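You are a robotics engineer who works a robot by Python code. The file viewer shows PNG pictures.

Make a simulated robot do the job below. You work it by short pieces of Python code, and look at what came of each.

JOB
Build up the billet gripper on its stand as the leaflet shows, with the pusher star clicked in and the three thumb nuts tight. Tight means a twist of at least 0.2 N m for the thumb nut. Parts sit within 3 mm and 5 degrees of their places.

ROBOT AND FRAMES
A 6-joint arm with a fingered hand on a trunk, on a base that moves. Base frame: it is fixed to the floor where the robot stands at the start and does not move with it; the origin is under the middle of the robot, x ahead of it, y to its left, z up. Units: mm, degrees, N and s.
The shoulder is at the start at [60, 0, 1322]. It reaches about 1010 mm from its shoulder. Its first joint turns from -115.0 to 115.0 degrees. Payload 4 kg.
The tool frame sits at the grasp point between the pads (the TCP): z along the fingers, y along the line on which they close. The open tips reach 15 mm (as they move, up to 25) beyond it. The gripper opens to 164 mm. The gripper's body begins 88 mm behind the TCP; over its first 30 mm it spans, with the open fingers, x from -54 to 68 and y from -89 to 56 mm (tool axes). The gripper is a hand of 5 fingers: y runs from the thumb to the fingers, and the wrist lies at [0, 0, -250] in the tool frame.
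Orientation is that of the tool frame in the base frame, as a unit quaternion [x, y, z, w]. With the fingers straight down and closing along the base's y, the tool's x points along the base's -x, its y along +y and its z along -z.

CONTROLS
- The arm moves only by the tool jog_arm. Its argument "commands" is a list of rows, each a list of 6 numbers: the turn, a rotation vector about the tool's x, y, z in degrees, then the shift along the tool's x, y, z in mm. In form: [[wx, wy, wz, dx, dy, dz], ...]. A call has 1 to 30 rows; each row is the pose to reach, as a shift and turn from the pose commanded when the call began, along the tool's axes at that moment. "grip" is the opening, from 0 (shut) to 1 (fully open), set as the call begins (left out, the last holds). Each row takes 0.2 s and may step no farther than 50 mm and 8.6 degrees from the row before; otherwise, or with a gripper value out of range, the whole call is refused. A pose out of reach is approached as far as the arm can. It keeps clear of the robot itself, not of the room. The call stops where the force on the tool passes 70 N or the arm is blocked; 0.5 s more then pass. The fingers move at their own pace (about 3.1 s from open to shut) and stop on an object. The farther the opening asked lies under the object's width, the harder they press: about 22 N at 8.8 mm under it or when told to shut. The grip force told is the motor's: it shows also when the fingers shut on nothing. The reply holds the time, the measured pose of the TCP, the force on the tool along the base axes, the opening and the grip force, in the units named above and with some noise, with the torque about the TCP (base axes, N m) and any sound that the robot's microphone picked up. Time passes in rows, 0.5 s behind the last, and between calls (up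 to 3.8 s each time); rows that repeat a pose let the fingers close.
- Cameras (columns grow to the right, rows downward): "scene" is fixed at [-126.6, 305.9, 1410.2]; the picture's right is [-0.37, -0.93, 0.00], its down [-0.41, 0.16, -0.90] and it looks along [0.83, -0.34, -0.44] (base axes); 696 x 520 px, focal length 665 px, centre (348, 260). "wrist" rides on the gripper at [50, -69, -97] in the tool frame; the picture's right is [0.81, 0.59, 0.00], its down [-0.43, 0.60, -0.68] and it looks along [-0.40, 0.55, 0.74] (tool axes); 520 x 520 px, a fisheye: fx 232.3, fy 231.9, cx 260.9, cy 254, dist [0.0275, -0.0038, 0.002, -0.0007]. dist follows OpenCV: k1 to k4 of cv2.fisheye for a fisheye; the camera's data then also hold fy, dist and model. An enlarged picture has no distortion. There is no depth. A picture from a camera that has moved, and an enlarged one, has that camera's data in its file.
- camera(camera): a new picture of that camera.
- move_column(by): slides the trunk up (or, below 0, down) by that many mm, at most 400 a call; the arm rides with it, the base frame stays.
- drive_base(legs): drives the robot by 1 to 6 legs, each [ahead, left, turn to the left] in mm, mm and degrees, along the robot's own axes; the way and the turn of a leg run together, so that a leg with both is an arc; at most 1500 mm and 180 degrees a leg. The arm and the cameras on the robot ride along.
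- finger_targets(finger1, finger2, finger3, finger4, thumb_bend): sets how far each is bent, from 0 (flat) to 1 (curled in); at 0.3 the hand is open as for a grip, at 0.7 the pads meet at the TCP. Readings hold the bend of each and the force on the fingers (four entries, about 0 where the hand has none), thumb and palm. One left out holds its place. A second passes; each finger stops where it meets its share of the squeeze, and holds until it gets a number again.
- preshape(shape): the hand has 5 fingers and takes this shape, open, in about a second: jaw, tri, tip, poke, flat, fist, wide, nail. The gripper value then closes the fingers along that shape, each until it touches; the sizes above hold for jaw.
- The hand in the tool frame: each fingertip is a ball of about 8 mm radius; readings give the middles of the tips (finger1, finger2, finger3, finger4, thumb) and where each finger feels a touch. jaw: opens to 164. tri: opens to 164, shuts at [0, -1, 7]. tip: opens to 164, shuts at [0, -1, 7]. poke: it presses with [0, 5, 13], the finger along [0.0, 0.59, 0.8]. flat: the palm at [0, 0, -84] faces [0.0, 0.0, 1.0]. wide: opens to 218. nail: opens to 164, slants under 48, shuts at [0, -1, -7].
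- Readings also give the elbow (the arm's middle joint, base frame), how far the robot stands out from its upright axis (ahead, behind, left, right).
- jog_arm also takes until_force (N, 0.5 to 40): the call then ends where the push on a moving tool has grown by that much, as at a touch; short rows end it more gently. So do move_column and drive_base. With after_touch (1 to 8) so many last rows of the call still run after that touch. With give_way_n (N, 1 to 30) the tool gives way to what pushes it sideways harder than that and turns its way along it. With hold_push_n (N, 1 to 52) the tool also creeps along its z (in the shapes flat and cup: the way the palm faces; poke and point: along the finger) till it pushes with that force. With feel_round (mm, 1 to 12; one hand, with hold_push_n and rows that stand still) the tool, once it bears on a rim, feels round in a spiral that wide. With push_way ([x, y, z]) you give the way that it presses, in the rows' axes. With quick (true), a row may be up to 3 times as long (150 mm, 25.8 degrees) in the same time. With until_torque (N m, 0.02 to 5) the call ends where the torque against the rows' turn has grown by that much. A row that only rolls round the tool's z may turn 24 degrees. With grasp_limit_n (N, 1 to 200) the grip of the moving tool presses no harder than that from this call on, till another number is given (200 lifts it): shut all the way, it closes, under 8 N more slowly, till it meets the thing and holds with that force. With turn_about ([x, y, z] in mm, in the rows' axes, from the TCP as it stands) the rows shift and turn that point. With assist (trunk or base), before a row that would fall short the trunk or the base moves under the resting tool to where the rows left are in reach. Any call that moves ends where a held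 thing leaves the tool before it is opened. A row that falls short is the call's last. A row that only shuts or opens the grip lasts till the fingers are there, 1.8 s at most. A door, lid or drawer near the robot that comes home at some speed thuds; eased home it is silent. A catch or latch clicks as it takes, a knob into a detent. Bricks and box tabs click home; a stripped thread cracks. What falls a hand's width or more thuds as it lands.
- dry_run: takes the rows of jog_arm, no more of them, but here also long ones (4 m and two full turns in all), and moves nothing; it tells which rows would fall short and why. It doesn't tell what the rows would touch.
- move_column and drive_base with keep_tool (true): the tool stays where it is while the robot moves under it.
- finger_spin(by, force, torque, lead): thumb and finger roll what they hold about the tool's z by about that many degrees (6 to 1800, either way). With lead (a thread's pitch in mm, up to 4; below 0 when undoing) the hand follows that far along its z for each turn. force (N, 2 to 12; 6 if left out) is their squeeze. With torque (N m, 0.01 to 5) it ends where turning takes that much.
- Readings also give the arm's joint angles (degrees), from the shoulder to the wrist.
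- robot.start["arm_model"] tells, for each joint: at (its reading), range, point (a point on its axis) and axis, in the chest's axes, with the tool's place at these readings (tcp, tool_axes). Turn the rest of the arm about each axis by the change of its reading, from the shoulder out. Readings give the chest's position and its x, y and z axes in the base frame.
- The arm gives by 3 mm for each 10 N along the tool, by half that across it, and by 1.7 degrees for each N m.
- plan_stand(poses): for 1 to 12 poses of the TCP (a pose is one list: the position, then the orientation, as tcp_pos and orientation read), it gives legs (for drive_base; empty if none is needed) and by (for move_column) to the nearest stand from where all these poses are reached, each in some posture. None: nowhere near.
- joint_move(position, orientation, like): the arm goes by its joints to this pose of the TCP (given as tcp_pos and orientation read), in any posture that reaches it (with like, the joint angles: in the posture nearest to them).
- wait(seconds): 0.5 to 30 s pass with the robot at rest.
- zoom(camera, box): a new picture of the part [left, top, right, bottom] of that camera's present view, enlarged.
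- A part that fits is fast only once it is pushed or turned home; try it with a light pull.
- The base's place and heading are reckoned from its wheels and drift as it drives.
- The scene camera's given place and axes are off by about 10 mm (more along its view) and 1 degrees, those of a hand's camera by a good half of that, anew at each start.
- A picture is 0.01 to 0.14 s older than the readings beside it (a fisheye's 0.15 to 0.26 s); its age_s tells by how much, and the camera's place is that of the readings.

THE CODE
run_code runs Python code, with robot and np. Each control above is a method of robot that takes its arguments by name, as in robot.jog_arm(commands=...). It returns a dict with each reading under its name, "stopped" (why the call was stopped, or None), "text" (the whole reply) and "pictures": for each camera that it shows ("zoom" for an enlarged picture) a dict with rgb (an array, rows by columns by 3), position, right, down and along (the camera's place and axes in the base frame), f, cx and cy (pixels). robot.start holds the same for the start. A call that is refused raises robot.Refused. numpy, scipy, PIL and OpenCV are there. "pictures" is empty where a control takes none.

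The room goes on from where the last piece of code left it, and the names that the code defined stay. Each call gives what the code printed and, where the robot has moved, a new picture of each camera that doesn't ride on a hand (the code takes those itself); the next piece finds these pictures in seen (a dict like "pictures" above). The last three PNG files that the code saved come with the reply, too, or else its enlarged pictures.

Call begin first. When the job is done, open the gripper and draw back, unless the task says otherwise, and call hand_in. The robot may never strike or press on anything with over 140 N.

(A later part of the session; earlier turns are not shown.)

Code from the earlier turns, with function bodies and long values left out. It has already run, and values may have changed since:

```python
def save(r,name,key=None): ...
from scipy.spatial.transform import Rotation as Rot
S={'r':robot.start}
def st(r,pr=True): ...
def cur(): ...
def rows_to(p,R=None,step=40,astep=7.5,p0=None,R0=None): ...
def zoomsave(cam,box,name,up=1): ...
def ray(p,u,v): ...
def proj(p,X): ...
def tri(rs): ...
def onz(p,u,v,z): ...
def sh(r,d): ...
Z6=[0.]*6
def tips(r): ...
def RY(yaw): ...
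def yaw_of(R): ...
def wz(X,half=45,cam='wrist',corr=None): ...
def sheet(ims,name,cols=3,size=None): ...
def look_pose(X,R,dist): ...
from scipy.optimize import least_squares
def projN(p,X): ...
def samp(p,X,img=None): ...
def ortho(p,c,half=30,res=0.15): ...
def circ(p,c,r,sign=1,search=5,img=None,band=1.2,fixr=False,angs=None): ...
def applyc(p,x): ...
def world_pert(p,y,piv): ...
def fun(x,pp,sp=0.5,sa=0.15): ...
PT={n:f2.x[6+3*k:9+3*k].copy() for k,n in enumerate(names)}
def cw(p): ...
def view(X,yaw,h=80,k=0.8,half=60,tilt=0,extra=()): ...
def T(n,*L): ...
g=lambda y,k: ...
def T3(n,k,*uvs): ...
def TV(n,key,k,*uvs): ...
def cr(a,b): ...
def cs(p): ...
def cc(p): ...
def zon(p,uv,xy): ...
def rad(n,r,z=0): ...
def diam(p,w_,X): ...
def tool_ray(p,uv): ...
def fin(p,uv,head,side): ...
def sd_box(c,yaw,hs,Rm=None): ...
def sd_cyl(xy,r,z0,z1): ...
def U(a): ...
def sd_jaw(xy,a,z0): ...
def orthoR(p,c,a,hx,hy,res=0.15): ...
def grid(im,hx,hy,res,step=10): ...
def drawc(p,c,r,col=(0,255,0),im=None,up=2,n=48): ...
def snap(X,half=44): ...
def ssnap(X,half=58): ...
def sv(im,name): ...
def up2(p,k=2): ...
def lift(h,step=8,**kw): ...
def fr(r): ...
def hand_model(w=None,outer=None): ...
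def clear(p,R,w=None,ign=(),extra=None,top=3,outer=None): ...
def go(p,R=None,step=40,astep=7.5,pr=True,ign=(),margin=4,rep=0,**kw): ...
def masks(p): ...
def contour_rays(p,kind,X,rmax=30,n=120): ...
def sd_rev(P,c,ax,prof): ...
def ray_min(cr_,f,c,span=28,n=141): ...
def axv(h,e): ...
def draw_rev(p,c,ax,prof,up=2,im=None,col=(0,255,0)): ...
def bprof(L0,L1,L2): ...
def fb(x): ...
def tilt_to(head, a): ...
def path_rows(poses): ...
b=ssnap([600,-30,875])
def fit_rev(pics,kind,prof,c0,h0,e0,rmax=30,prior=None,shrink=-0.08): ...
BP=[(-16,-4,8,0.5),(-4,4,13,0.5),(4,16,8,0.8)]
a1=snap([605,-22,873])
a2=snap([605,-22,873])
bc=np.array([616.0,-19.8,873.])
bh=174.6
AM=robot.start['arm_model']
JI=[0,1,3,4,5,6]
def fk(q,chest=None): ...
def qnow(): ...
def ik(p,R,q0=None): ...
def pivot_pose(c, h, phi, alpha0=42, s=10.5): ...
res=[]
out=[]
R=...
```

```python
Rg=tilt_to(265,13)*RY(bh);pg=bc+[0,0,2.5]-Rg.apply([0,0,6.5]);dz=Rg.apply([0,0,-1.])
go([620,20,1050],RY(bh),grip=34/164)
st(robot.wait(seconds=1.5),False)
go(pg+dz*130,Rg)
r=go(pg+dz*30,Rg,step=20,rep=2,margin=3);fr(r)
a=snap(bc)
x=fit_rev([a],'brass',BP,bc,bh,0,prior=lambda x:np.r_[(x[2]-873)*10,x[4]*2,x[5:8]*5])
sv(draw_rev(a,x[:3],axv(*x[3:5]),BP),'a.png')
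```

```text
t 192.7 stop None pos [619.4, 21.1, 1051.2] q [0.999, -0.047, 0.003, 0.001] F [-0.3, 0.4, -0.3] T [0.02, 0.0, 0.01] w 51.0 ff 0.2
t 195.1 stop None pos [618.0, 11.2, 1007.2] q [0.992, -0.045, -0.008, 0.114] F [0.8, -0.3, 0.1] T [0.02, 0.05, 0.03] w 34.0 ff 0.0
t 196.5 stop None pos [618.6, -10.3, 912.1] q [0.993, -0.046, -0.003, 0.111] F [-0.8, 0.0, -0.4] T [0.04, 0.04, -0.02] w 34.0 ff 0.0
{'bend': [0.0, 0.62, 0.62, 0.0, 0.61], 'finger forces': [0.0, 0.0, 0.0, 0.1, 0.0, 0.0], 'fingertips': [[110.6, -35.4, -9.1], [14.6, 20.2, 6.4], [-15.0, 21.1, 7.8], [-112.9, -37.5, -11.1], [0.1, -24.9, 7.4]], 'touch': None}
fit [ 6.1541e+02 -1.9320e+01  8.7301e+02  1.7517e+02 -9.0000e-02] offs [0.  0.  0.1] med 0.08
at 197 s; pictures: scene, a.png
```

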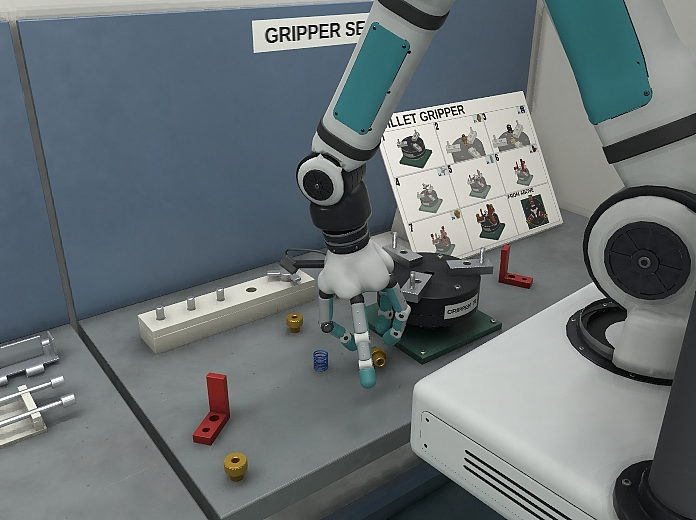

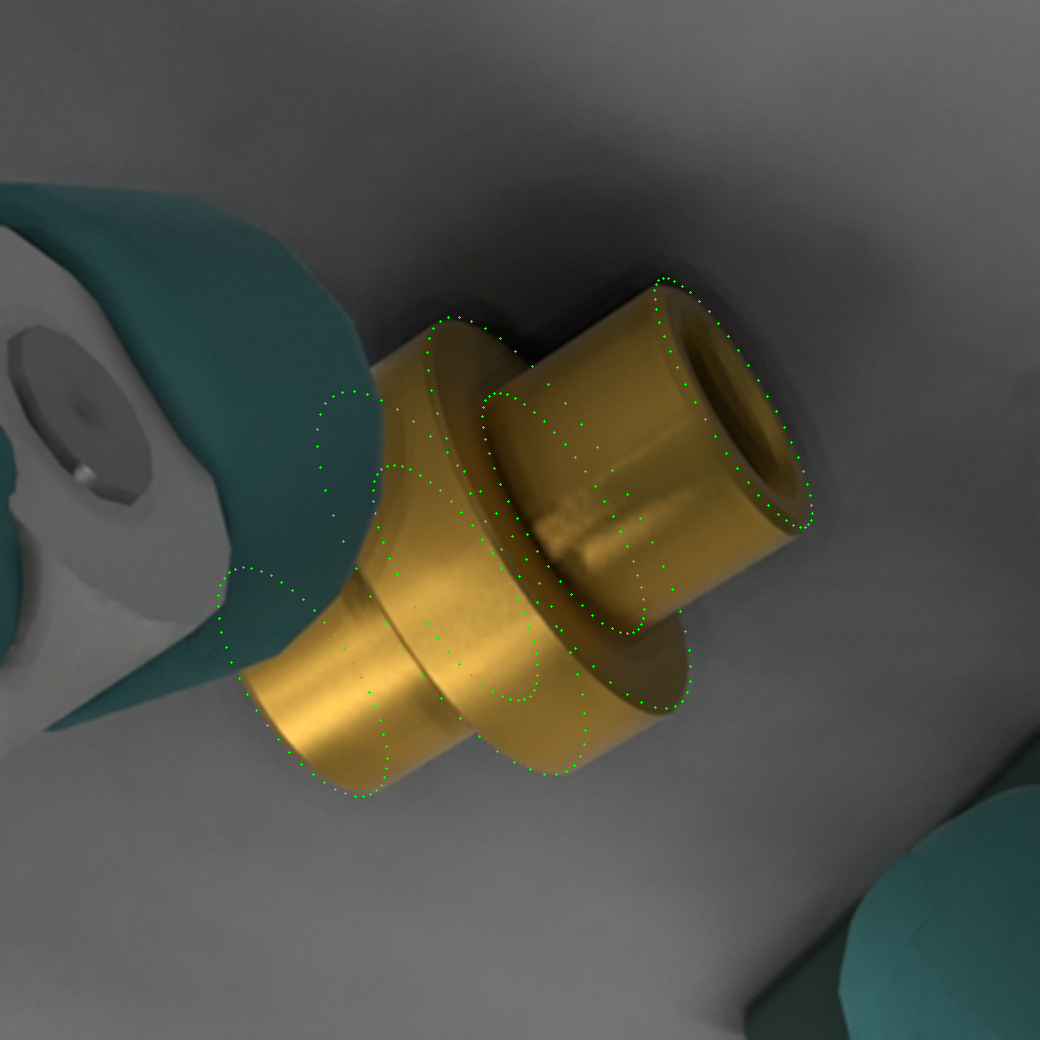

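```python
bc=np.array([615.5,-19.4,873.]);pg=bc+[0,0,2.5]-Rg.apply([0,0,6.5])
r=go(pg+dz*8,Rg,step=8,margin=0,rep=1,pr=False)
r=go(pg,Rg,step=4,margin=-1,rep=1);fr(r)
r=st(robot.jog_arm(commands=[Z6]*2,grip=12/164,grasp_limit_n=8));fr(r)
p,_=cur();r=go(p+dz*16,Rg,step=4,margin=-3);fr(r)
def inhand(p,x):
    R=Rot.from_quat(p['q']);return R.inv().apply(x[:3]-p['tcp']).round(1),R.inv().apply(axv(*x[3:5])).round(3)
ims=[]
for k in range(2):
    a=snap(bc+dz*16);x=fit_rev([a],'brass',BP,bc+dz*16,bh,0,prior=lambda x:x[5:8]*5);print(inhand(a,x));ims.append(draw_rev(a,x[:3],axv(*x[3:5]),BP,1.5))
    if k==0: r=st(robot.wait(seconds=6));fr(r)
sheet(ims,'a.png',2)
```

```text
t 198.5 stop None pos [615.4, -18.9, 883.4] q [0.992, -0.046, -0.004, 0.113] F [-0.8, -0.1, -0.2] T [0.0, 0.01, 0.0] w 34.0 ff 0.1
{'bend': [0.0, 0.62, 0.62, 0.0, 0.61], 'finger forces': [0.1, 0.1, 0.0, 0.0, 0.1, 0.0], 'fingertips': [[110.6, -35.4, -9.1], [14.6, 20.2, 6.4], [-15.0, 21.1, 7.8], [-112.9, -37.5, -11.1], [0.1, -24.9, 7.4]], 'touch': None}
t 200.0 stop None pos [615.2, -19.0, 883.3] q [0.993, -0.046, -0.004, 0.112] F [0.3, 0.2, 0.0] T [0.03, -0.01, -0.02] w 21.0 ff 7.9
{'bend': [0.15, 0.66, 0.66, 0.15, 0.65], 'finger forces': [0.0, 4.7, 3.8, 0.0, 6.5, 0.0], 'fingertips': [[100.4, -32.8, -1.7], [10.6, 13.5, 6.3], [-9.8, 13.4, 5.6], [-102.1, -33.2, -0.2], [0.0, -16.4, 5.6]], 'touch': [None, [6.9, 10.4, 7.9], [-6.8, 10.6, 6.7], None, [0.8, -12.0, 6.7]]}
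t 201.3 stop None pos [615.3, -13.3, 897.9] q [0.993, -0.046, -0.004, 0.112] F [-0.4, -0.3, -0.6] T [-0.01, -0.01, 0.02] w 21.0 ff 7.8
{'bend': [0.22, 0.66, 0.66, 0.27, 0.65], 'finger forces': [0.1, 4.7, 3.9, 0.1, 6.4, 0.0], 'fingertips': [[94.2, -30.9, 3.0], [10.6, 13.5, 6.3], [-9.8, 13.4, 5.6], [-90.1, -28.5, 5.0], [0.0, -16.4, 5.6]], 'touch': [None, [7.4, 9.9, 7.8], [-6.1, 9.3, 6.9], None, [0.0, -11.9, 7.1]]}
fit [616.26 -14.09 890.1  175.85  -1.17] offs [0. 0. 0.] med 0.0
(array([ 1. , -1.1,  7.8]), array([-1.   ,  0.015,  0.022]))
t 207.3 stop None pos [615.2, -13.4, 898.0] q [0.993, -0.046, -0.004, 0.112] F [0.2, 0.1, -0.7] T [-0.02, 0.03, 0.02] w 21.0 ff 8.0
{'bend': [0.22, 0.66, 0.66, 0.28, 0.65], 'finger forces': [0.0, 4.7, 4.3, 0.1, 6.3, 0.1], 'fingertips': [[94.2, -30.9, 3.0], [9.1, 14.8, 6.7], [-9.8, 13.4, 5.6], [-89.4, -29.1, 5.1], [0.0, -16.4, 5.6]], 'touch': [None, [5.5, 9.9, 7.0], [-6.9, 10.5, 6.8], None, [-0.4, -12.5, 7.5]]}
fit [616.04 -14.22 890.03 175.06  -1.26] offs [0. 0. 0.] med 0.0
(array([ 0.9, -1.1,  7.9]), array([-1.   ,  0.002,  0.02 ]))
at 207 s; pictures: scene, a.png
```

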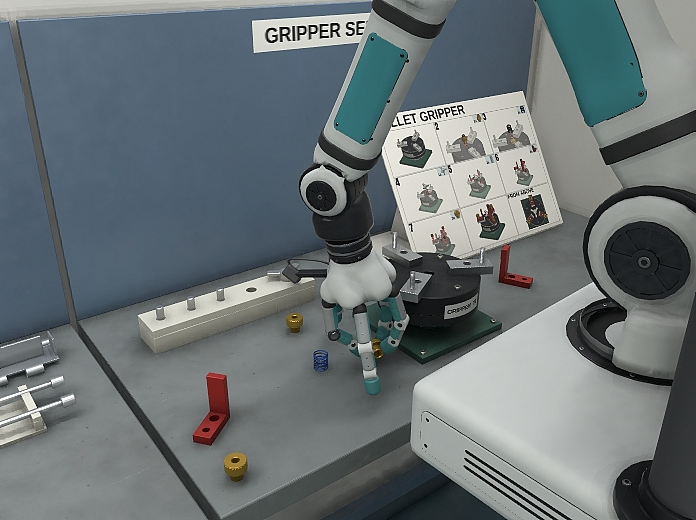

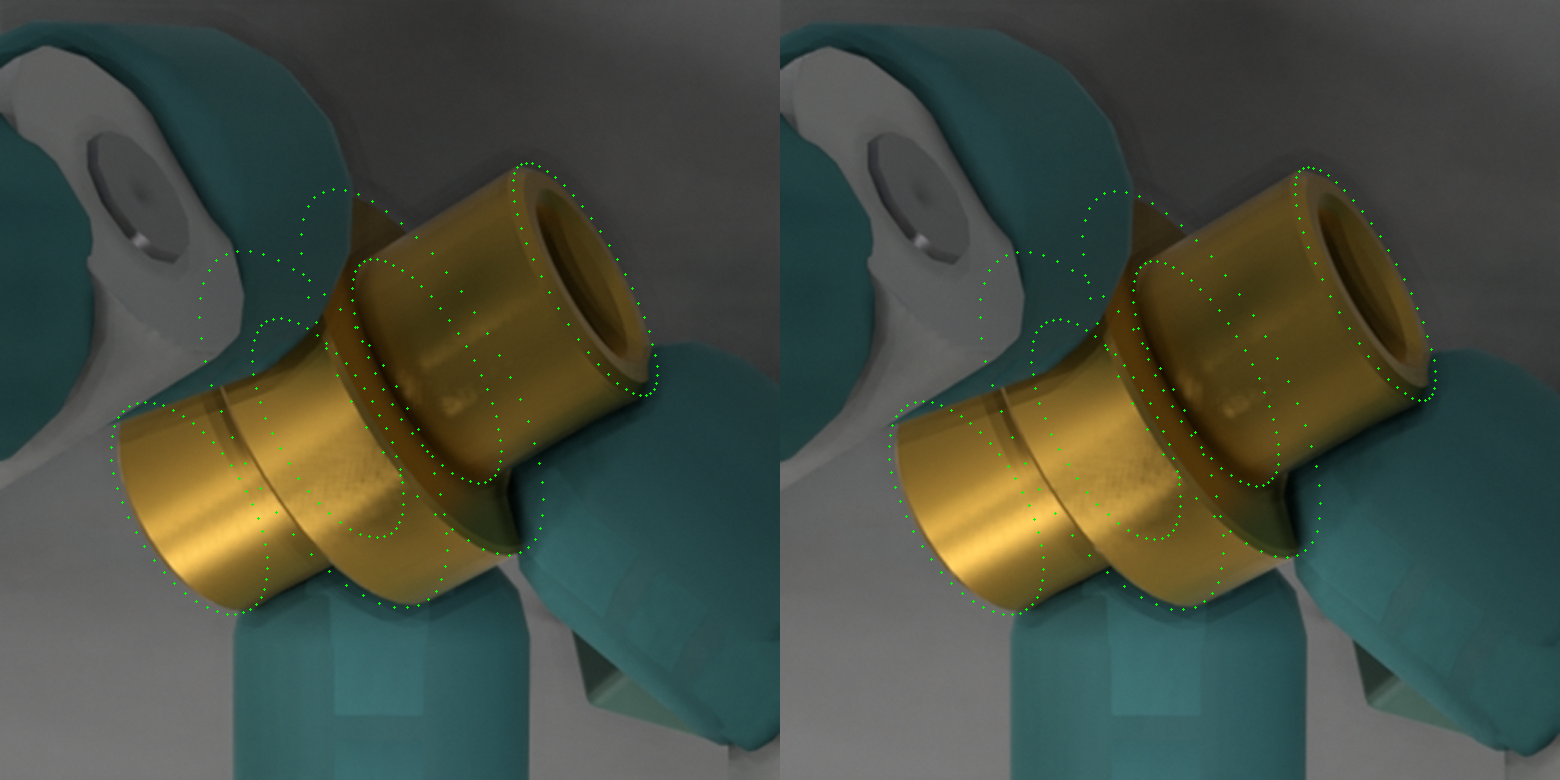

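```python
S['extra']=np.array([[0,-1,7.8,13],[9,-1,7.8,9],[-9,-1,7.8,9]])
p,_=cur();go(p+dz*28,Rg,step=7,margin=2)
HB=180;cB=np.array([655,122,873.])
go([630,80,925],RY(HB),step=10,astep=2)
r=go([cB[0],cB[1],915],RY(HB),step=10);fr(r)
r=go([cB[0],cB[1],886],RY(HB),step=6,margin=2,rep=1)
r=st(robot.jog_arm(commands=[[0,0,0,0,0,1.*i] for i in range(1,8)],until_force=1.5));fr(r)
```

```text
t 208.5 stop None pos [614.8, -7.8, 926.3] q [0.992, -0.05, -0.005, 0.113] F [-0.4, -0.4, -0.3] T [-0.01, -0.01, 0.02] w 20.2 ff 8.0
t 210.7 stop None pos [631.1, 80.3, 924.3] q [1.0, 0.002, 0.0, 0.003] F [0.8, 0.3, 0.1] T [0.0, 0.01, -0.01] w 21.6 ff 8.2
t 212.2 stop None pos [654.8, 121.4, 917.0] q [1.0, -0.003, 0.003, -0.004] F [-0.2, 0.0, -0.9] T [-0.02, 0.02, -0.02] w 20.8 ff 7.7
{'bend': [0.22, 0.66, 0.66, 0.28, 0.65], 'finger forces': [0.1, 4.7, 3.8, 0.0, 5.8, 0.0], 'fingertips': [[94.2, -30.9, 3.0], [8.8, 13.9, 5.4], [-9.8, 13.4, 5.6], [-89.4, -29.1, 5.1], [0.0, -16.4, 5.6]], 'touch': [None, [5.7, 9.7, 7.3], [-7.7, 10.7, 7.4], None, [0.5, -12.0, 7.2]]}
t 213.6 stop None pos [655.7, 123.2, 884.9] q [1.0, 0.002, 0.001, 0.001] F [0.5, 0.1, -1.0] T [0.0, 0.01, 0.03] w 20.0 ff 7.9
t 214.8 stop stopped in row 4: the force on the tool changed by as much as was asked; the commanded pose now lies on the row's line, as far along as the tool got pos [654.8, 122.5, 883.6] q [1.0, 0.002, 0.001, 0.001] F [-0.1, -1.1, 0.6] T [0.0, 0.01, 0.04] w 20.6 ff 8.4
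{'bend': [0.22, 0.66, 0.66, 0.28, 0.65], 'finger forces': [0.0, 5.5, 4.6, 0.0, 6.3, 0.0], 'fingertips': [[94.2, -30.9, 3.0], [9.2, 13.4, 5.4], [-10.4, 13.1, 5.8], [-89.4, -29.1, 5.1], [0.0, -16.4, 5.6]], 'touch': [None, [6.2, 10.0, 6.8], [-6.6, 11.0, 6.8], None, [0.2, -10.8, 7.9]]}
at 215 s; pictures: scene
```

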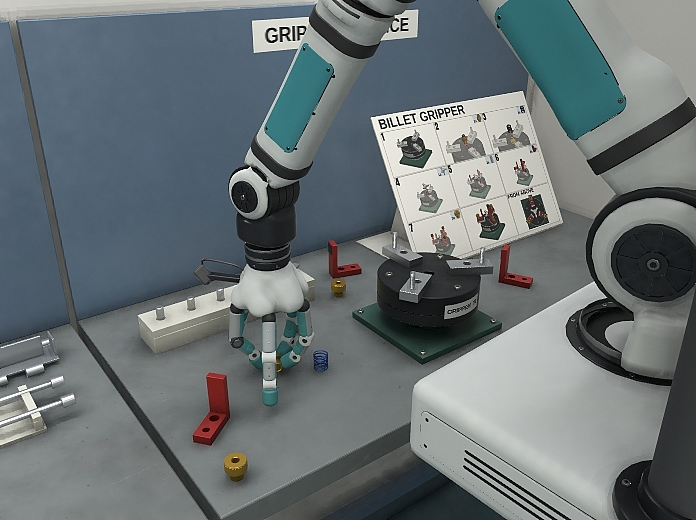

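```python
a=snap(cB);b=ssnap(cB);x=fit_rev([a],'brass',BP,cB,HB,0,prior=lambda x:x[5:8]*5);print(inhand(a,x))
r=st(robot.wait(seconds=1));print(r['mean force'])
if x[2]>873.8:
    r=st(robot.jog_arm(commands=[[0,0,0,0,0,float(x[2]-873.3)]]*3));print(r['mean force'])
r=st(robot.jog_arm(commands=[Z6]*2,grip=33/164));fr(r)
S['extra']=None
r=st(robot.wait(seconds=1))
r=lift(40,8)
a=snap(cB);b=ssnap(cB);x=fit_rev([a],'brass',BP,cB,HB,0,prior=lambda x:np.r_[(x[2]-873)*10,x[5:8]*5])
sv(draw_rev(a,x[:3],axv(*x[3:5]),BP,1.5),'a.png');sv(up2(b,1.5),'b.png')
```

```text
fit [655.52 123.35 875.41 181.37  -1.08] offs [ 0. -0. -0.] med 0.0
(array([ 0.7, -0.9,  8.2]), array([-1.   ,  0.02 ,  0.017]))
t 215.8 stop None pos [654.8, 122.4, 883.6] q [1.0, 0.002, 0.001, 0.001] F [-0.4, -0.1, 1.0] T [-0.03, 0.02, 0.0] w 20.6 ff 7.3
[0.14, 0.01, 0.79]
t 216.9 stop None pos [654.6, 123.6, 883.6] q [1.0, -0.001, -0.002, 0.001] F [-0.1, -0.8, 6.5] T [-0.01, 0.02, 0.02] w 20.5 ff 8.0
[-0.58, -0.51, 4.93]
t 219.3 stop None pos [654.9, 122.5, 882.9] q [1.0, 0.0, -0.002, 0.001] F [-0.2, -0.1, 0.9] T [0.0, 0.02, 0.02] w 34.0 ff 0.2
{'bend': [0.0, 0.62, 0.62, 0.0, 0.62], 'finger forces': [0.0, 0.1, 0.0, 0.1, 0.0, 0.0], 'fingertips': [[111.5, -36.0, -9.9], [13.6, 20.0, 7.3], [-14.4, 20.4, 6.6], [-112.7, -35.8, -10.1], [0.2, -24.5, 5.6]], 'touch': None}
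t 220.3 stop None pos [654.9, 122.5, 882.9] q [1.0, 0.0, -0.002, 0.001] F [0.0, 0.4, -1.1] T [0.0, 0.04, -0.01] w 34.0 ff 0.1
t 221.7 stop None pos [654.9, 122.8, 921.1] q [1.0, 0.0, -0.002, 0.001] F [0.1, -0.4, -0.5] T [-0.03, 0.05, 0.0] w 34.0 ff 0.0
fit [654.96 126.61 873.01 181.76  -2.02] offs [0. 0. 0.] med 0.06
at 222 s; pictures: scene, a.png, b.png
```

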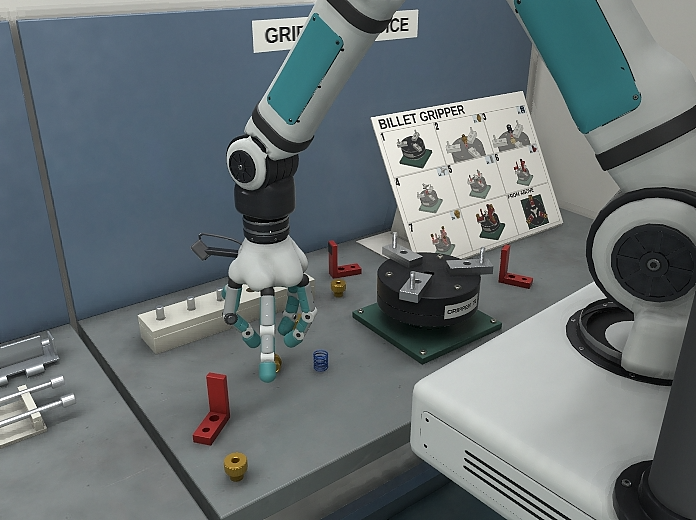

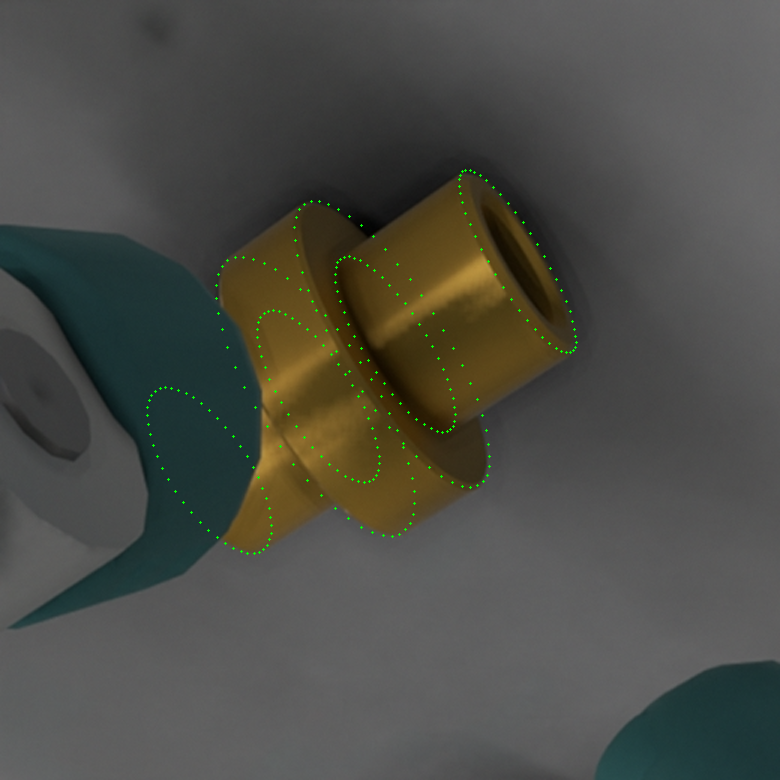

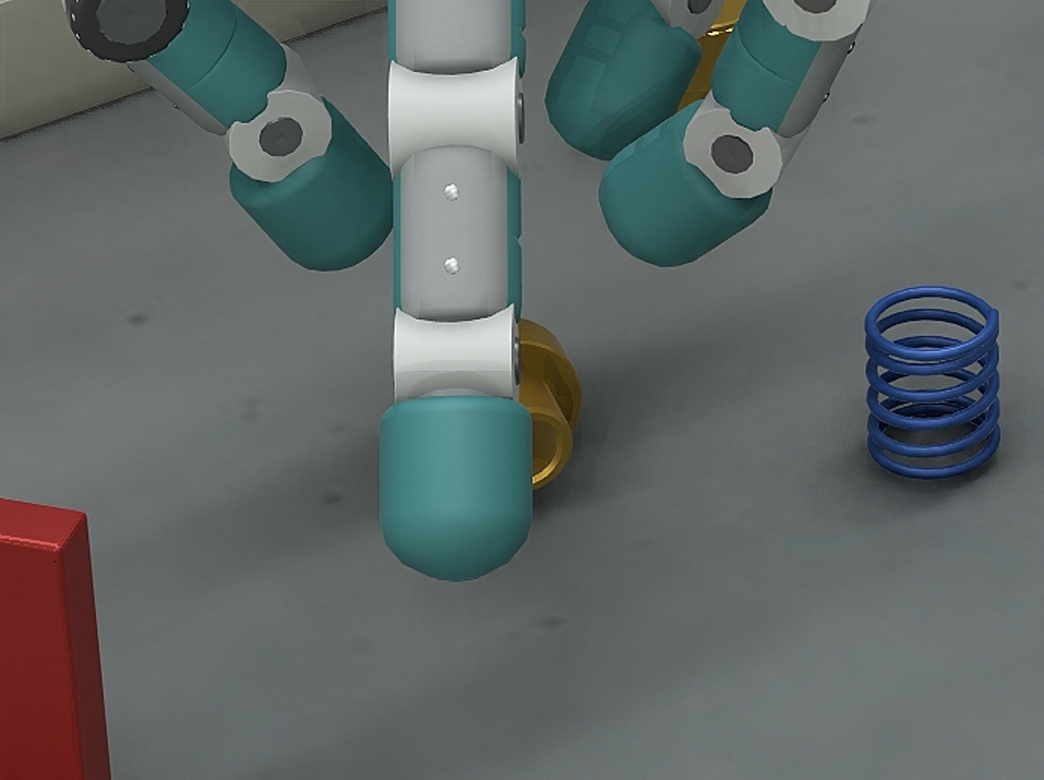

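```python
cB=np.array([655,126.6,873.]);HB=181.5
go([650,125,990],RY(-180),step=25,pr=False)
go([650,125,990],RY(-50),pr=False);go([645,125,990],RY(90),pr=False)
r=go([645,126,930],RY(90),step=20,rep=2)
a=snap(cB);x=fit_rev([a],'brass',BP,cB,HB,0,prior=lambda x:np.r_[(x[2]-873)*10,x[4],x[5:8]*5]);sv(draw_rev(a,x[:3],axv(*x[3:5]),BP,1.5),'a.png');fr(r);print(r['joint angles'])
```

```text
t 232.4 stop None pos [645.3, 126.1, 928.3] q [-0.706, 0.708, 0.006, 0.0] F [-0.9, -0.2, 0.4] T [0.02, -0.01, -0.01] w 34.0 ff 0.0
fit [ 6.5460e+02  1.2537e+02  8.7301e+02  1.8033e+02 -6.6000e-01] offs [-0.  -0.   0.1] med 0.09
{'bend': [0.0, 0.62, 0.62, 0.0, 0.62], 'finger forces': [0.1, 0.1, 0.0, 0.1, 0.0, 0.0], 'fingertips': [[112.9, -36.9, -10.8], [13.6, 20.0, 7.3], [-14.4, 20.4, 6.6], [-112.2, -36.0, -9.7], [0.2, -24.5, 5.6]], 'touch': None}
[-15.8, 25.2, 0.0, 117.8, 1.1, 36.9, -144.7]
at 232 s; pictures: scene, a.png
```

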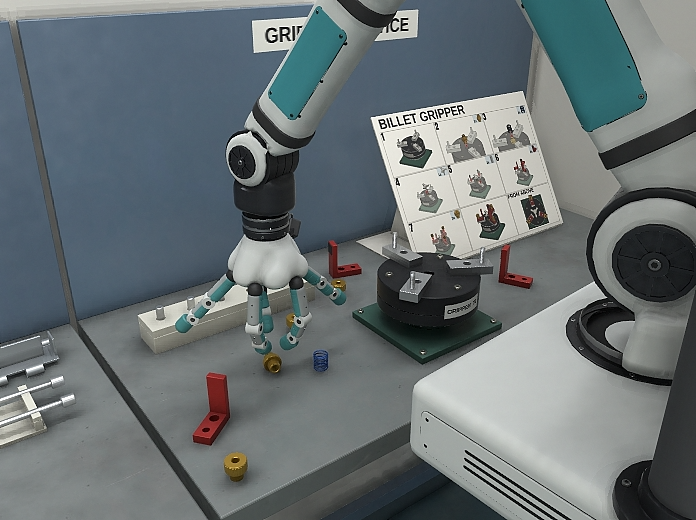

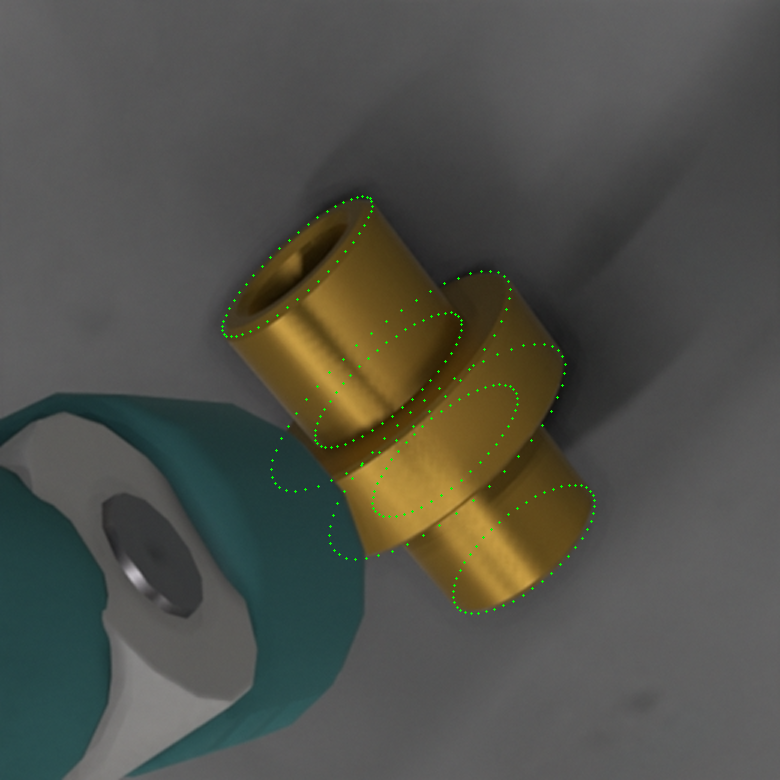

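```python
cB=np.array([654.6,125.6,873.]);R=RY(90);th=R.apply([0,-24.8,6.5])
go(np.r_[cB[0]+13.5,cB[1],894]-th,R,step=10,rep=1,pr=False)
pv=np.array([cB[0]+4,cB[1],860]);P=[]
for d in(3,1.5): P.append(pv+[9.5,0,28.3+d])
for t in np.linspace(0,23.5,8): P.append(pv+Rot.from_euler('y',t,degrees=True).apply([9.5,0,28.3]))
r=st(robot.jog_arm(commands=path_rows([(q-th,R) for q in P]+[(P[-1]-th,R)])));fr(r)
b=ssnap(cB);sv(up2(b,1.5),'b.png')
p,_=cur();go(p+[4,0,8],R,step=3,pr=False);r=go([650,125,925],R,step=10,rep=3)
a=snap(cB);b=ssnap(cB);x=fit_rev([a,b],'brass',BP,cB+[4,0,0.5],180,22,prior=lambda x:x[5:8]*5);sv(draw_rev(a,x[:3],axv(*x[3:5]),BP,1.5),'a.png');sv(up2(b,1.5),'c.png')
```

```text
t 235.9 stop None pos [654.0, 125.9, 887.7] q [-0.706, 0.709, 0.001, 0.0] F [0.1, 0.0, -0.1] T [-0.02, 0.01, 0.03] w 34.2 ff 0.1
{'bend': [0.0, 0.62, 0.62, 0.0, 0.61], 'finger forces': [0.1, 0.0, 0.0, 0.0, 0.0, 0.0], 'fingertips': [[112.9, -36.9, -10.8], [13.6, 20.0, 7.3], [-14.4, 20.4, 6.6], [-112.2, -36.0, -9.7], [-0.2, -25.9, 6.1]], 'touch': None}
t 238.4 stop None pos [648.5, 124.6, 925.6] q [0.708, -0.706, 0.0, 0.002] F [0.7, 0.1, -0.1] T [0.01, -0.02, -0.01] w 34.2 ff 0.0
fit [658.72 125.79 873.97 181.    22.61] offs [ 0.  -0.   0.  -0.9  0.1 -1.6] med 0.07
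at 238 s; pictures: scene, b.png, a.png, c.png
```

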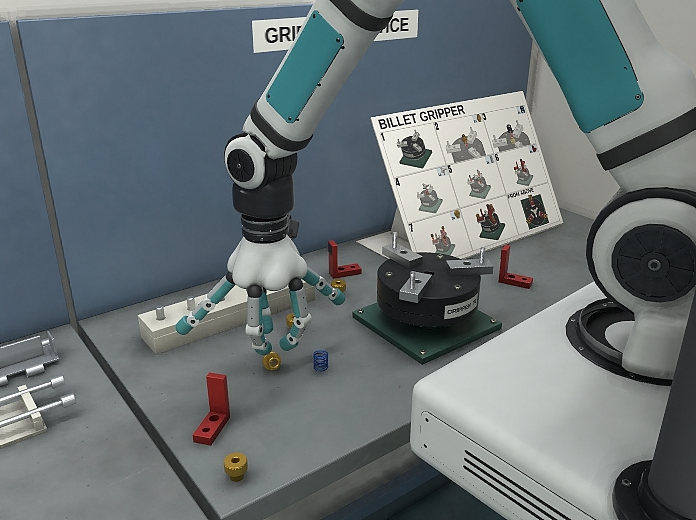

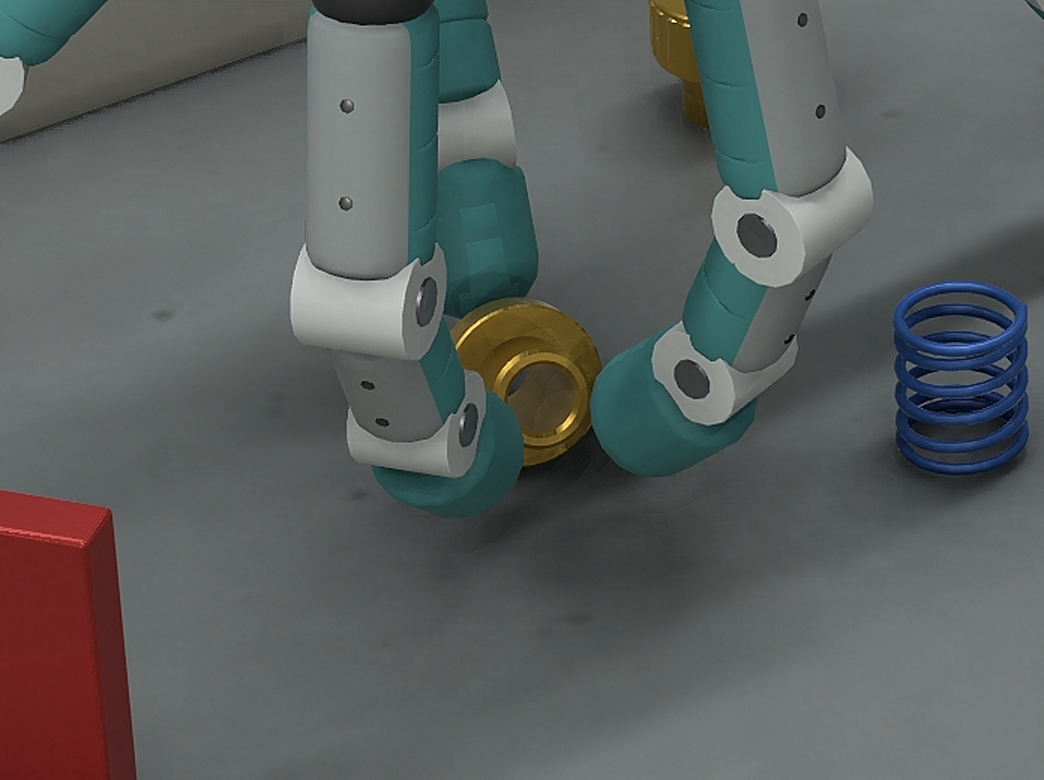

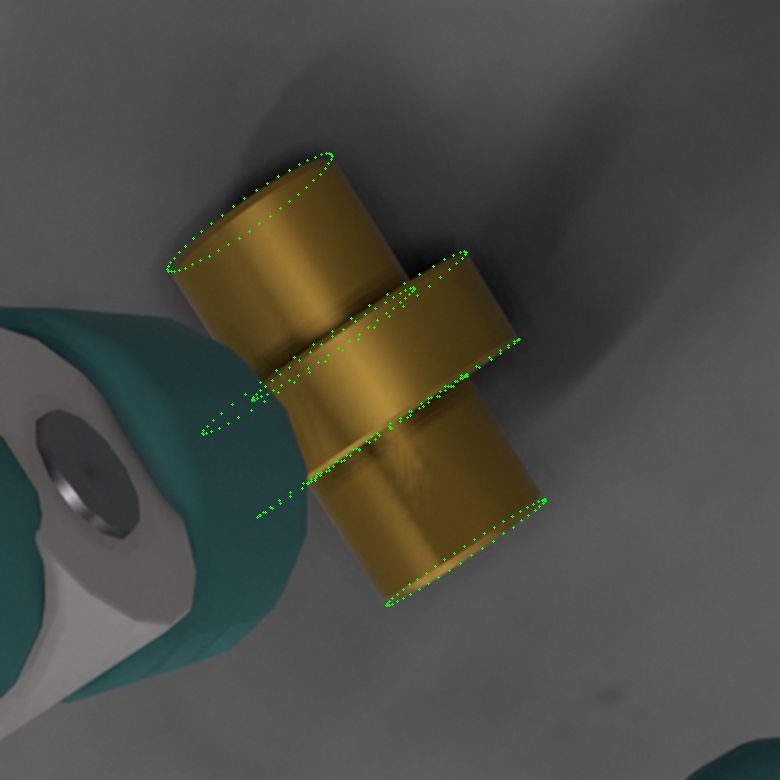

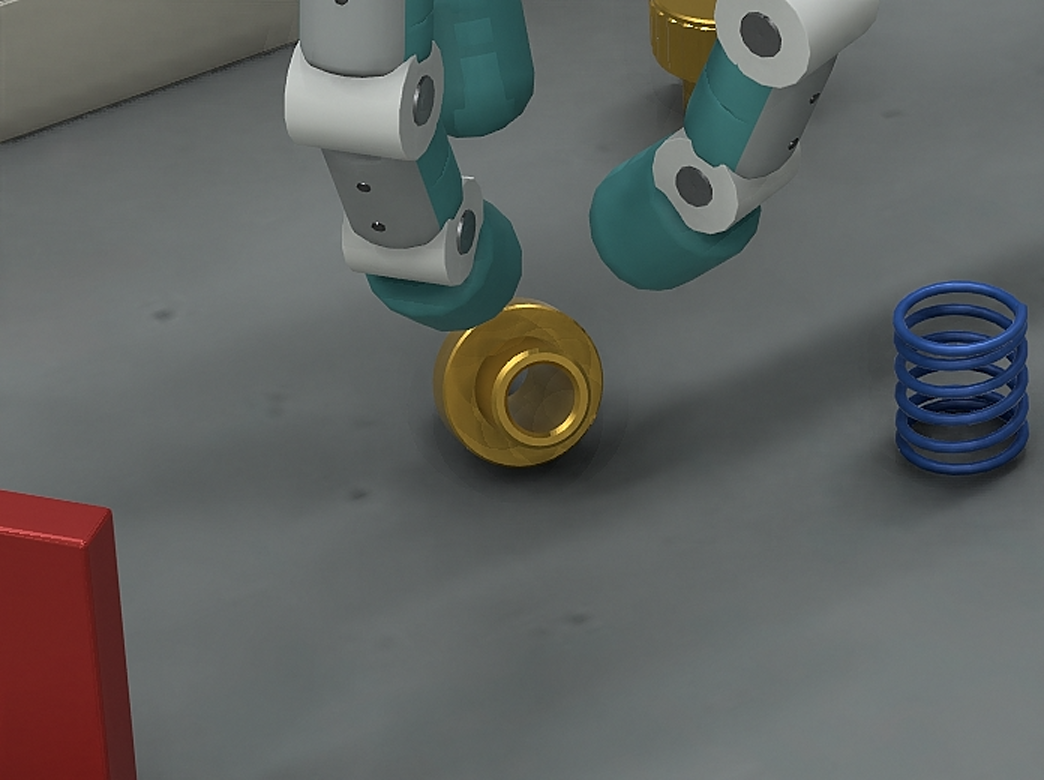

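```python
HB=181.;cB=np.array([658.4,125.8,873.5]);piv=cB-16*axv(HB,22.6)-8*axv(HB,112.6);print(piv)
def cradle(phi,al,w,sf=12.5,reff=7):
    rho=8+w/2;d=np.sqrt(max((8+reff)**2-(0.588*rho)**2,0))
    Q=piv+axv(HB,phi+90)*(8-d)+axv(HB,phi)*(16+sf)
    R=tilt_to(HB+180,al)*RY(HB-90)
    return Q-R.apply([0,0.81*rho,6.5]),R
p1,R1=cradle(26.5,38,22)
print(p1,(R1.apply([[14.7,20.2,6.5],[0,-25,6.5],[11.2,15.4,6.5],[0,-19,6.5]])+p1).round(1),clear(p1,R1,33,outer=118))
q=qnow()
dz=R1.apply([0,0,-1.]);pa=p1+axv(HB,35)*45
seq=[(np.array([650,125,950.]),RY(90)),(np.array([630,125,940.]),tilt_to(1,19)*RY(91)),(pa,R1),(p1,R1)]+[cradle(ph,al,w) for ph,al,w in[(40,34,22),(55,30,22),(70,18,17),(90,0,17)]]
for p,R in seq:
    q,m,e=ik(p,R,q);print(p.round(1),q.round(),round(m),round(e,1),clear(p,R,24,outer=118),clear(p,R,17,outer=94,top=2))
```

```text
[670.09521938 126.00414081 859.9655931 ]
[651.82150697 125.68517198 885.48112443] [[640.2 110.8 867.9]
 [675.5 126.1 895.8]
 [643.9 114.3 870.9]
 [670.8 126.  892.1]] [(-0.3, 'table'), (22.8, 'spring'), (39.7, 'jawL')]
[650. 125. 950.] [ -16.   23.  117.    0.   40. -144.] 28 0.0 [(60.4, 'body'), (64.2, 'spring'), (72.0, 'jawL')] [(61.0, 'spring'), (73.5, 'jawL')]
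[630. 125. 940.] [ -24.   17.  131.  -38.   21. -103.] 16 0.0 [(50.6, 'jawL'), (54.6, 'spring'), (60.1, 'table')] [(51.5, 'jawL'), (53.5, 'spring')]
[615.  125.  911.3] [ -35.   23.  140. -104.   31.  -27.] 7 0.0 [(27.7, 'table'), (33.1, 'jawL'), (42.6, 'spring')] [(29.5, 'table'), (31.6, 'spring')]
[651.8 125.7 885.5] [ -30.   30.  135. -112.   30.  -23.] 12 0.0 [(1.9, 'table'), (23.9, 'spring'), (40.3, 'jawL')] [(3.6, 'table'), (24.4, 'spring')]
[656.1 125.8 890.7] [ -28.   28.  134. -104.   25.  -33.] 13 0.0 [(7.8, 'table'), (22.5, 'spring'), (41.6, 'jawL')] [(9.4, 'table'), (23.2, 'spring')]
[662.2 125.9 895.5] [-25.  27. 132. -92.  21. -47.] 15 0.0 [(13.3, 'table'), (22.2, 'spring'), (44.8, 'jawL')] [(14.7, 'table'), (23.2, 'spring')]
[667.8 126.  895.9] [ -20.   27.  125.  -40.   18. -103.] 22 0.0 [(16.2, 'table'), (24.4, 'spring'), (52.4, 'jawL')] [(17.1, 'table'), (25.6, 'spring')]
[680.  126.2 895. ] [ -14.   33.  112.    0.   35. -147.] 25 0.0 [(20.0, 'table'), (30.8, 'spring'), (37.5, 'rack')] [(19.3, 'table'), (22.7, 'nutA')]
at 238 s; pictures: none, as the robot has not moved
```

```python
go([650,125,950],RY(90),step=15,pr=False)
go(seq[1][0],seq[1][1],step=10,astep=4,pr=False)
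r=go(pa+[0,0,5],R1,step=10,astep=4,rep=2)
r=go(p1+axv(HB,35)*18,R1,step=8,astep=4,rep=2,margin=2)
a=snap(cB);x=fit_rev([a],'brass',BP,cB,181,22.6,prior=lambda x:np.r_[(x[2]-873.5)*10,x[4]-22.6,x[5:8]*5]);sv(draw_rev(a,x[:3],axv(*x[3:5]),BP,1.5),'a.png');fr(r)
```

```text
t 242.3 stop None pos [613.9, 125.7, 917.1] q [0.675, -0.664, 0.226, -0.23] F [0.1, 0.0, 0.4] T [0.03, 0.03, 0.0] w 34.2 ff 0.2
t 243.5 stop None pos [637.5, 125.3, 894.6] q [0.673, -0.664, 0.23, -0.23] F [-0.4, 1.3, -0.1] T [-0.03, 0.03, -0.02] w 34.2 ff 0.1
fit [657.6  125.35 873.51 180.58  22.56] offs [ 0.  -0.   0.2] med 0.13
{'bend': [0.0, 0.62, 0.62, 0.0, 0.61], 'finger forces': [0.0, 0.1, 0.0, 0.0, 0.0, 0.0], 'fingertips': [[112.9, -36.9, -10.8], [13.6, 20.0, 7.3], [-14.4, 20.4, 6.6], [-112.2, -36.0, -9.7], [-0.2, -25.9, 6.1]], 'touch': None}
at 244 s; pictures: scene, a.png
```

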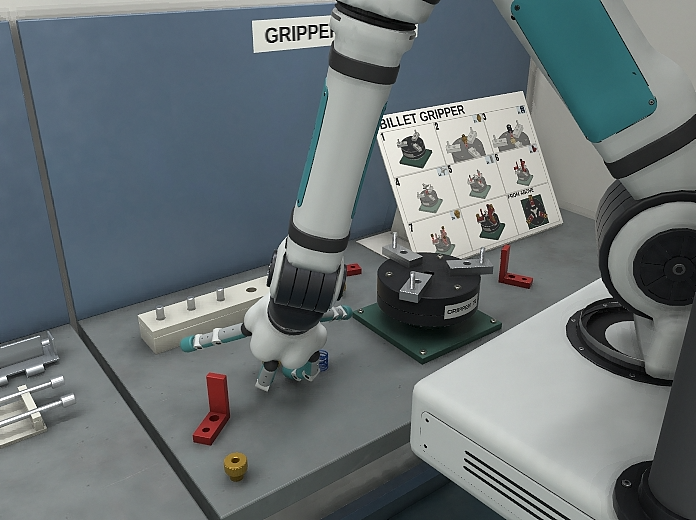

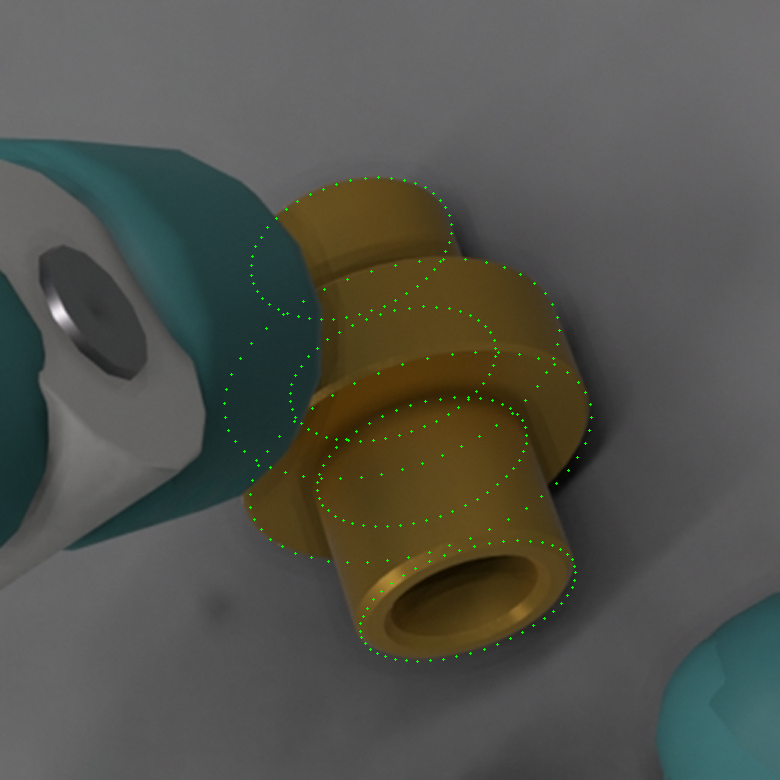

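```python
cB=np.array([657.9,125.4,873.5]);HB=180.8;piv=cB-16*axv(HB,22.6)-8*axv(HB,112.6)
p1,R1=cradle(26.5,38,22)
r=go(p1+[0,0,0.7],R1,step=3,rep=1,margin=-2);fr(r)
r=st(robot.jog_arm(commands=[Z6]*3,grip=22/164,grasp_limit_n=2));fr(r)
a0=snap(cB)
P=[cradle(ph,np.interp(ph,[26.5,55],[38,30]),22) for ph in np.linspace(28,55,14)]
r=st(robot.jog_arm(commands=path_rows(P+P[-1:])));fr(r)
c55=piv+axv(HB,145)*8+axv(HB,55)*16
a=snap(c55);x=fit_rev([a],'brass',BP,c55,181,55,prior=lambda x:np.r_[(x[2]-860-16*np.sin(np.radians(x[4]))-8*np.cos(np.radians(x[4])))*10,x[5:8]*5]);print(c55)
sheet([up2(a0,1.5),draw_rev(a,x[:3],axv(*x[3:5]),BP,1.5)],'a.png',2)
```

```text
t 245.3 stop None pos [651.7, 124.0, 886.1] q [0.672, -0.664, 0.229, -0.233] F [0.0, 0.0, 0.8] T [0.0, 0.0, 0.0] w 34.2 ff 0.1
{'bend': [0.0, 0.62, 0.62, 0.0, 0.61], 'finger forces': [0.0, 0.1, 0.1, 0.1, 0.0, 0.1], 'fingertips': [[112.9, -36.9, -10.8], [14.6, 19.9, 5.7], [-14.4, 20.4, 6.6], [-112.2, -36.0, -9.7], [-0.2, -25.9, 6.1]], 'touch': None}
t 250.9 stop None pos [651.7, 124.0, 886.0] q [0.672, -0.664, 0.229, -0.233] F [-0.3, -0.2, -0.2] T [0.04, -0.01, 0.01] w 25.8 ff 1.9
{'bend': [0.12, 0.65, 0.65, 0.09, 0.63], 'finger forces': [0.0, 0.4, 0.5, 0.0, 0.0, 0.1], 'fingertips': [[105.1, -34.3, -3.8], [12.7, 14.9, 6.0], [-11.6, 14.8, 6.4], [-109.3, -36.8, -6.8], [0.0, -18.8, 5.9]], 'touch': [None, [6.1, 12.6, 3.2], [-6.3, 11.9, 4.3], None, None]}
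t 254.4 stop None pos [661.0, 127.3, 895.6] q [0.69, -0.675, 0.182, -0.188] F [0.4, -0.2, 0.7] T [0.0, -0.04, 0.03] w 22.1 ff 0.0
{'bend': [0.0, 0.65, 0.65, 0.04, 0.65], 'finger forces': [0.0, 0.0, 0.1, 0.0, 0.1, 0.1], 'fingertips': [[111.6, -36.7, -10.1], [11.0, 15.4, 5.9], [-10.7, 15.3, 5.9], [-110.3, -36.2, -7.7], [0.0, -18.2, 7.2]], 'touch': None}
fit [667.37 127.2  877.76 176.21  56.53] offs [-0.  0.  0.] med 0.04
[666.97210987 125.52667878 877.6606373 ]
at 254 s; pictures: scene, a.png
```

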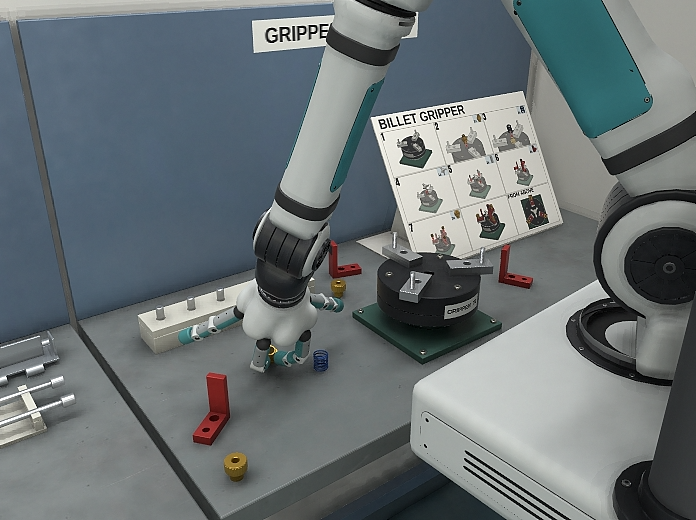

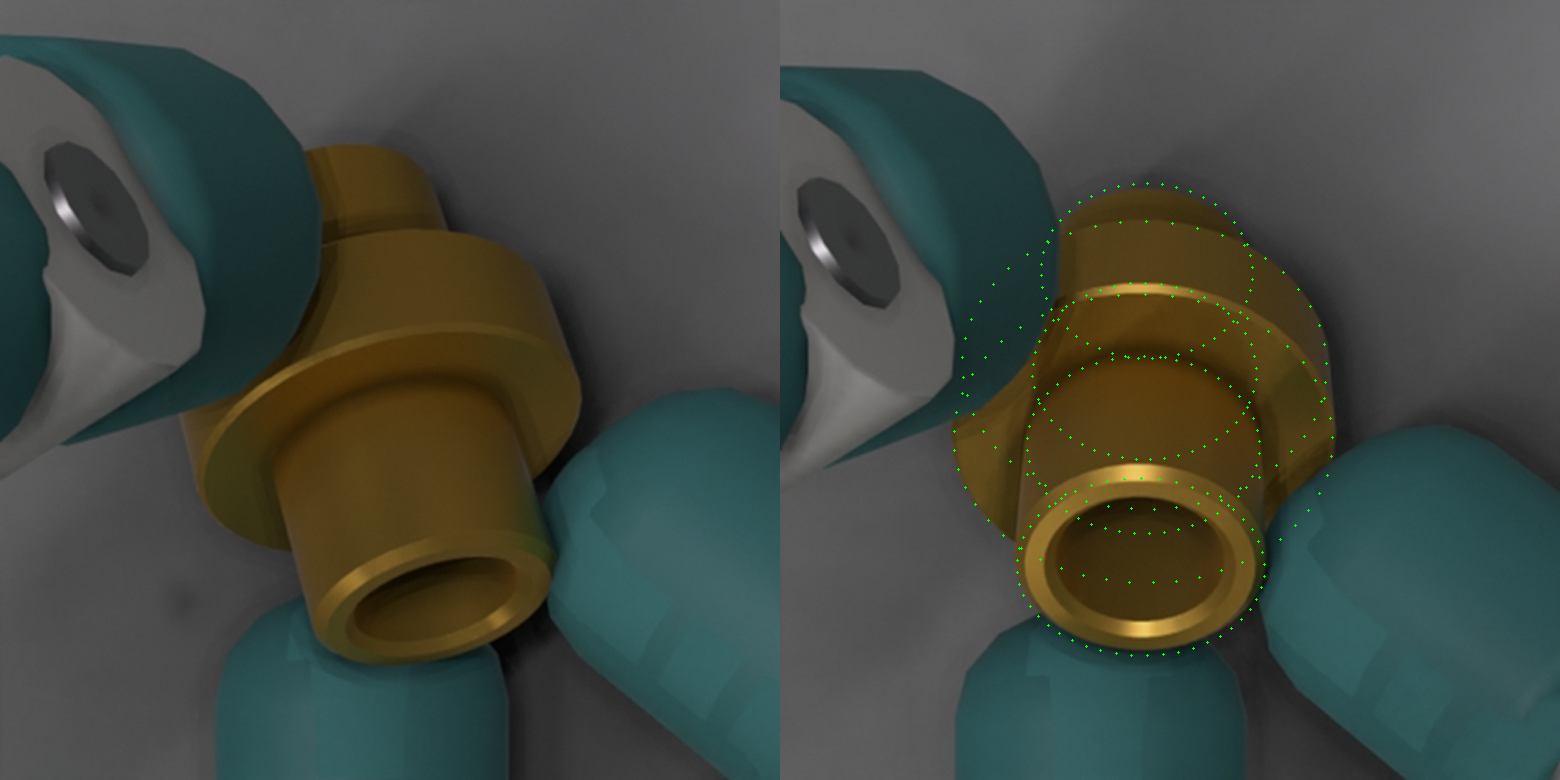

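```python
r=st(robot.jog_arm(commands=[Z6]*3,grip=17/164,grasp_limit_n=2));fr(r)
piv=piv+[0.3,0.8,0]
P=[cradle(ph,np.interp(ph,[61,86],[30,0]),17) for ph in np.linspace(62.5,86,22)]
r=st(robot.jog_arm(commands=path_rows(P+P[-1:]*3)));fr(r)
c90=piv+axv(HB,180)*8+[0,0,16]
a=snap(c90);b=ssnap(c90);x=fit_rev([a],'brass',BP,c90,181,88,prior=lambda x:np.r_[(x[2]-876)*10,x[5:8]*5]);print(c90)
sv(draw_rev(a,x[:3],axv(*x[3:5]),BP,1.5),'a.png');sv(up2(b,1.5),'b.png')
```

```text
t 255.7 stop None pos [660.9, 127.3, 895.6] q [0.69, -0.675, 0.182, -0.188] F [0.7, 0.0, 0.3] T [0.03, -0.01, -0.01] w 18.4 ff 0.2
{'bend': [0.09, 0.66, 0.66, 0.08, 0.66], 'finger forces': [0.1, 0.3, 0.0, 0.1, 0.2, 0.1], 'fingertips': [[109.5, -35.9, -7.5], [8.6, 12.9, 6.0], [-8.9, 12.2, 5.7], [-110.3, -36.2, -7.7], [0.7, -15.0, 6.4]], 'touch': None}
t 260.8 stop None pos [677.3, 124.0, 894.1] q [0.71, -0.704, -0.001, 0.001] F [0.7, 0.1, 0.1] T [0.02, 0.02, -0.01] w 16.8 ff 0.0
{'bend': [0.0, 0.66, 0.66, 0.0, 0.66], 'finger forces': [0.0, 0.1, 0.1, 0.0, 0.0, 0.0], 'fingertips': [[113.1, -36.6, -9.9], [8.9, 12.8, 6.4], [-8.6, 13.9, 7.3], [-111.3, -35.9, -8.5], [0.4, -16.7, 7.0]], 'touch': None}
fit [677.8  127.36 876.01 141.81  87.18] offs [-0.  0.  0.] med 0.01
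[677.89508091 126.47501308 875.9655931 ]
at 261 s; pictures: scene, a.png, b.png
```

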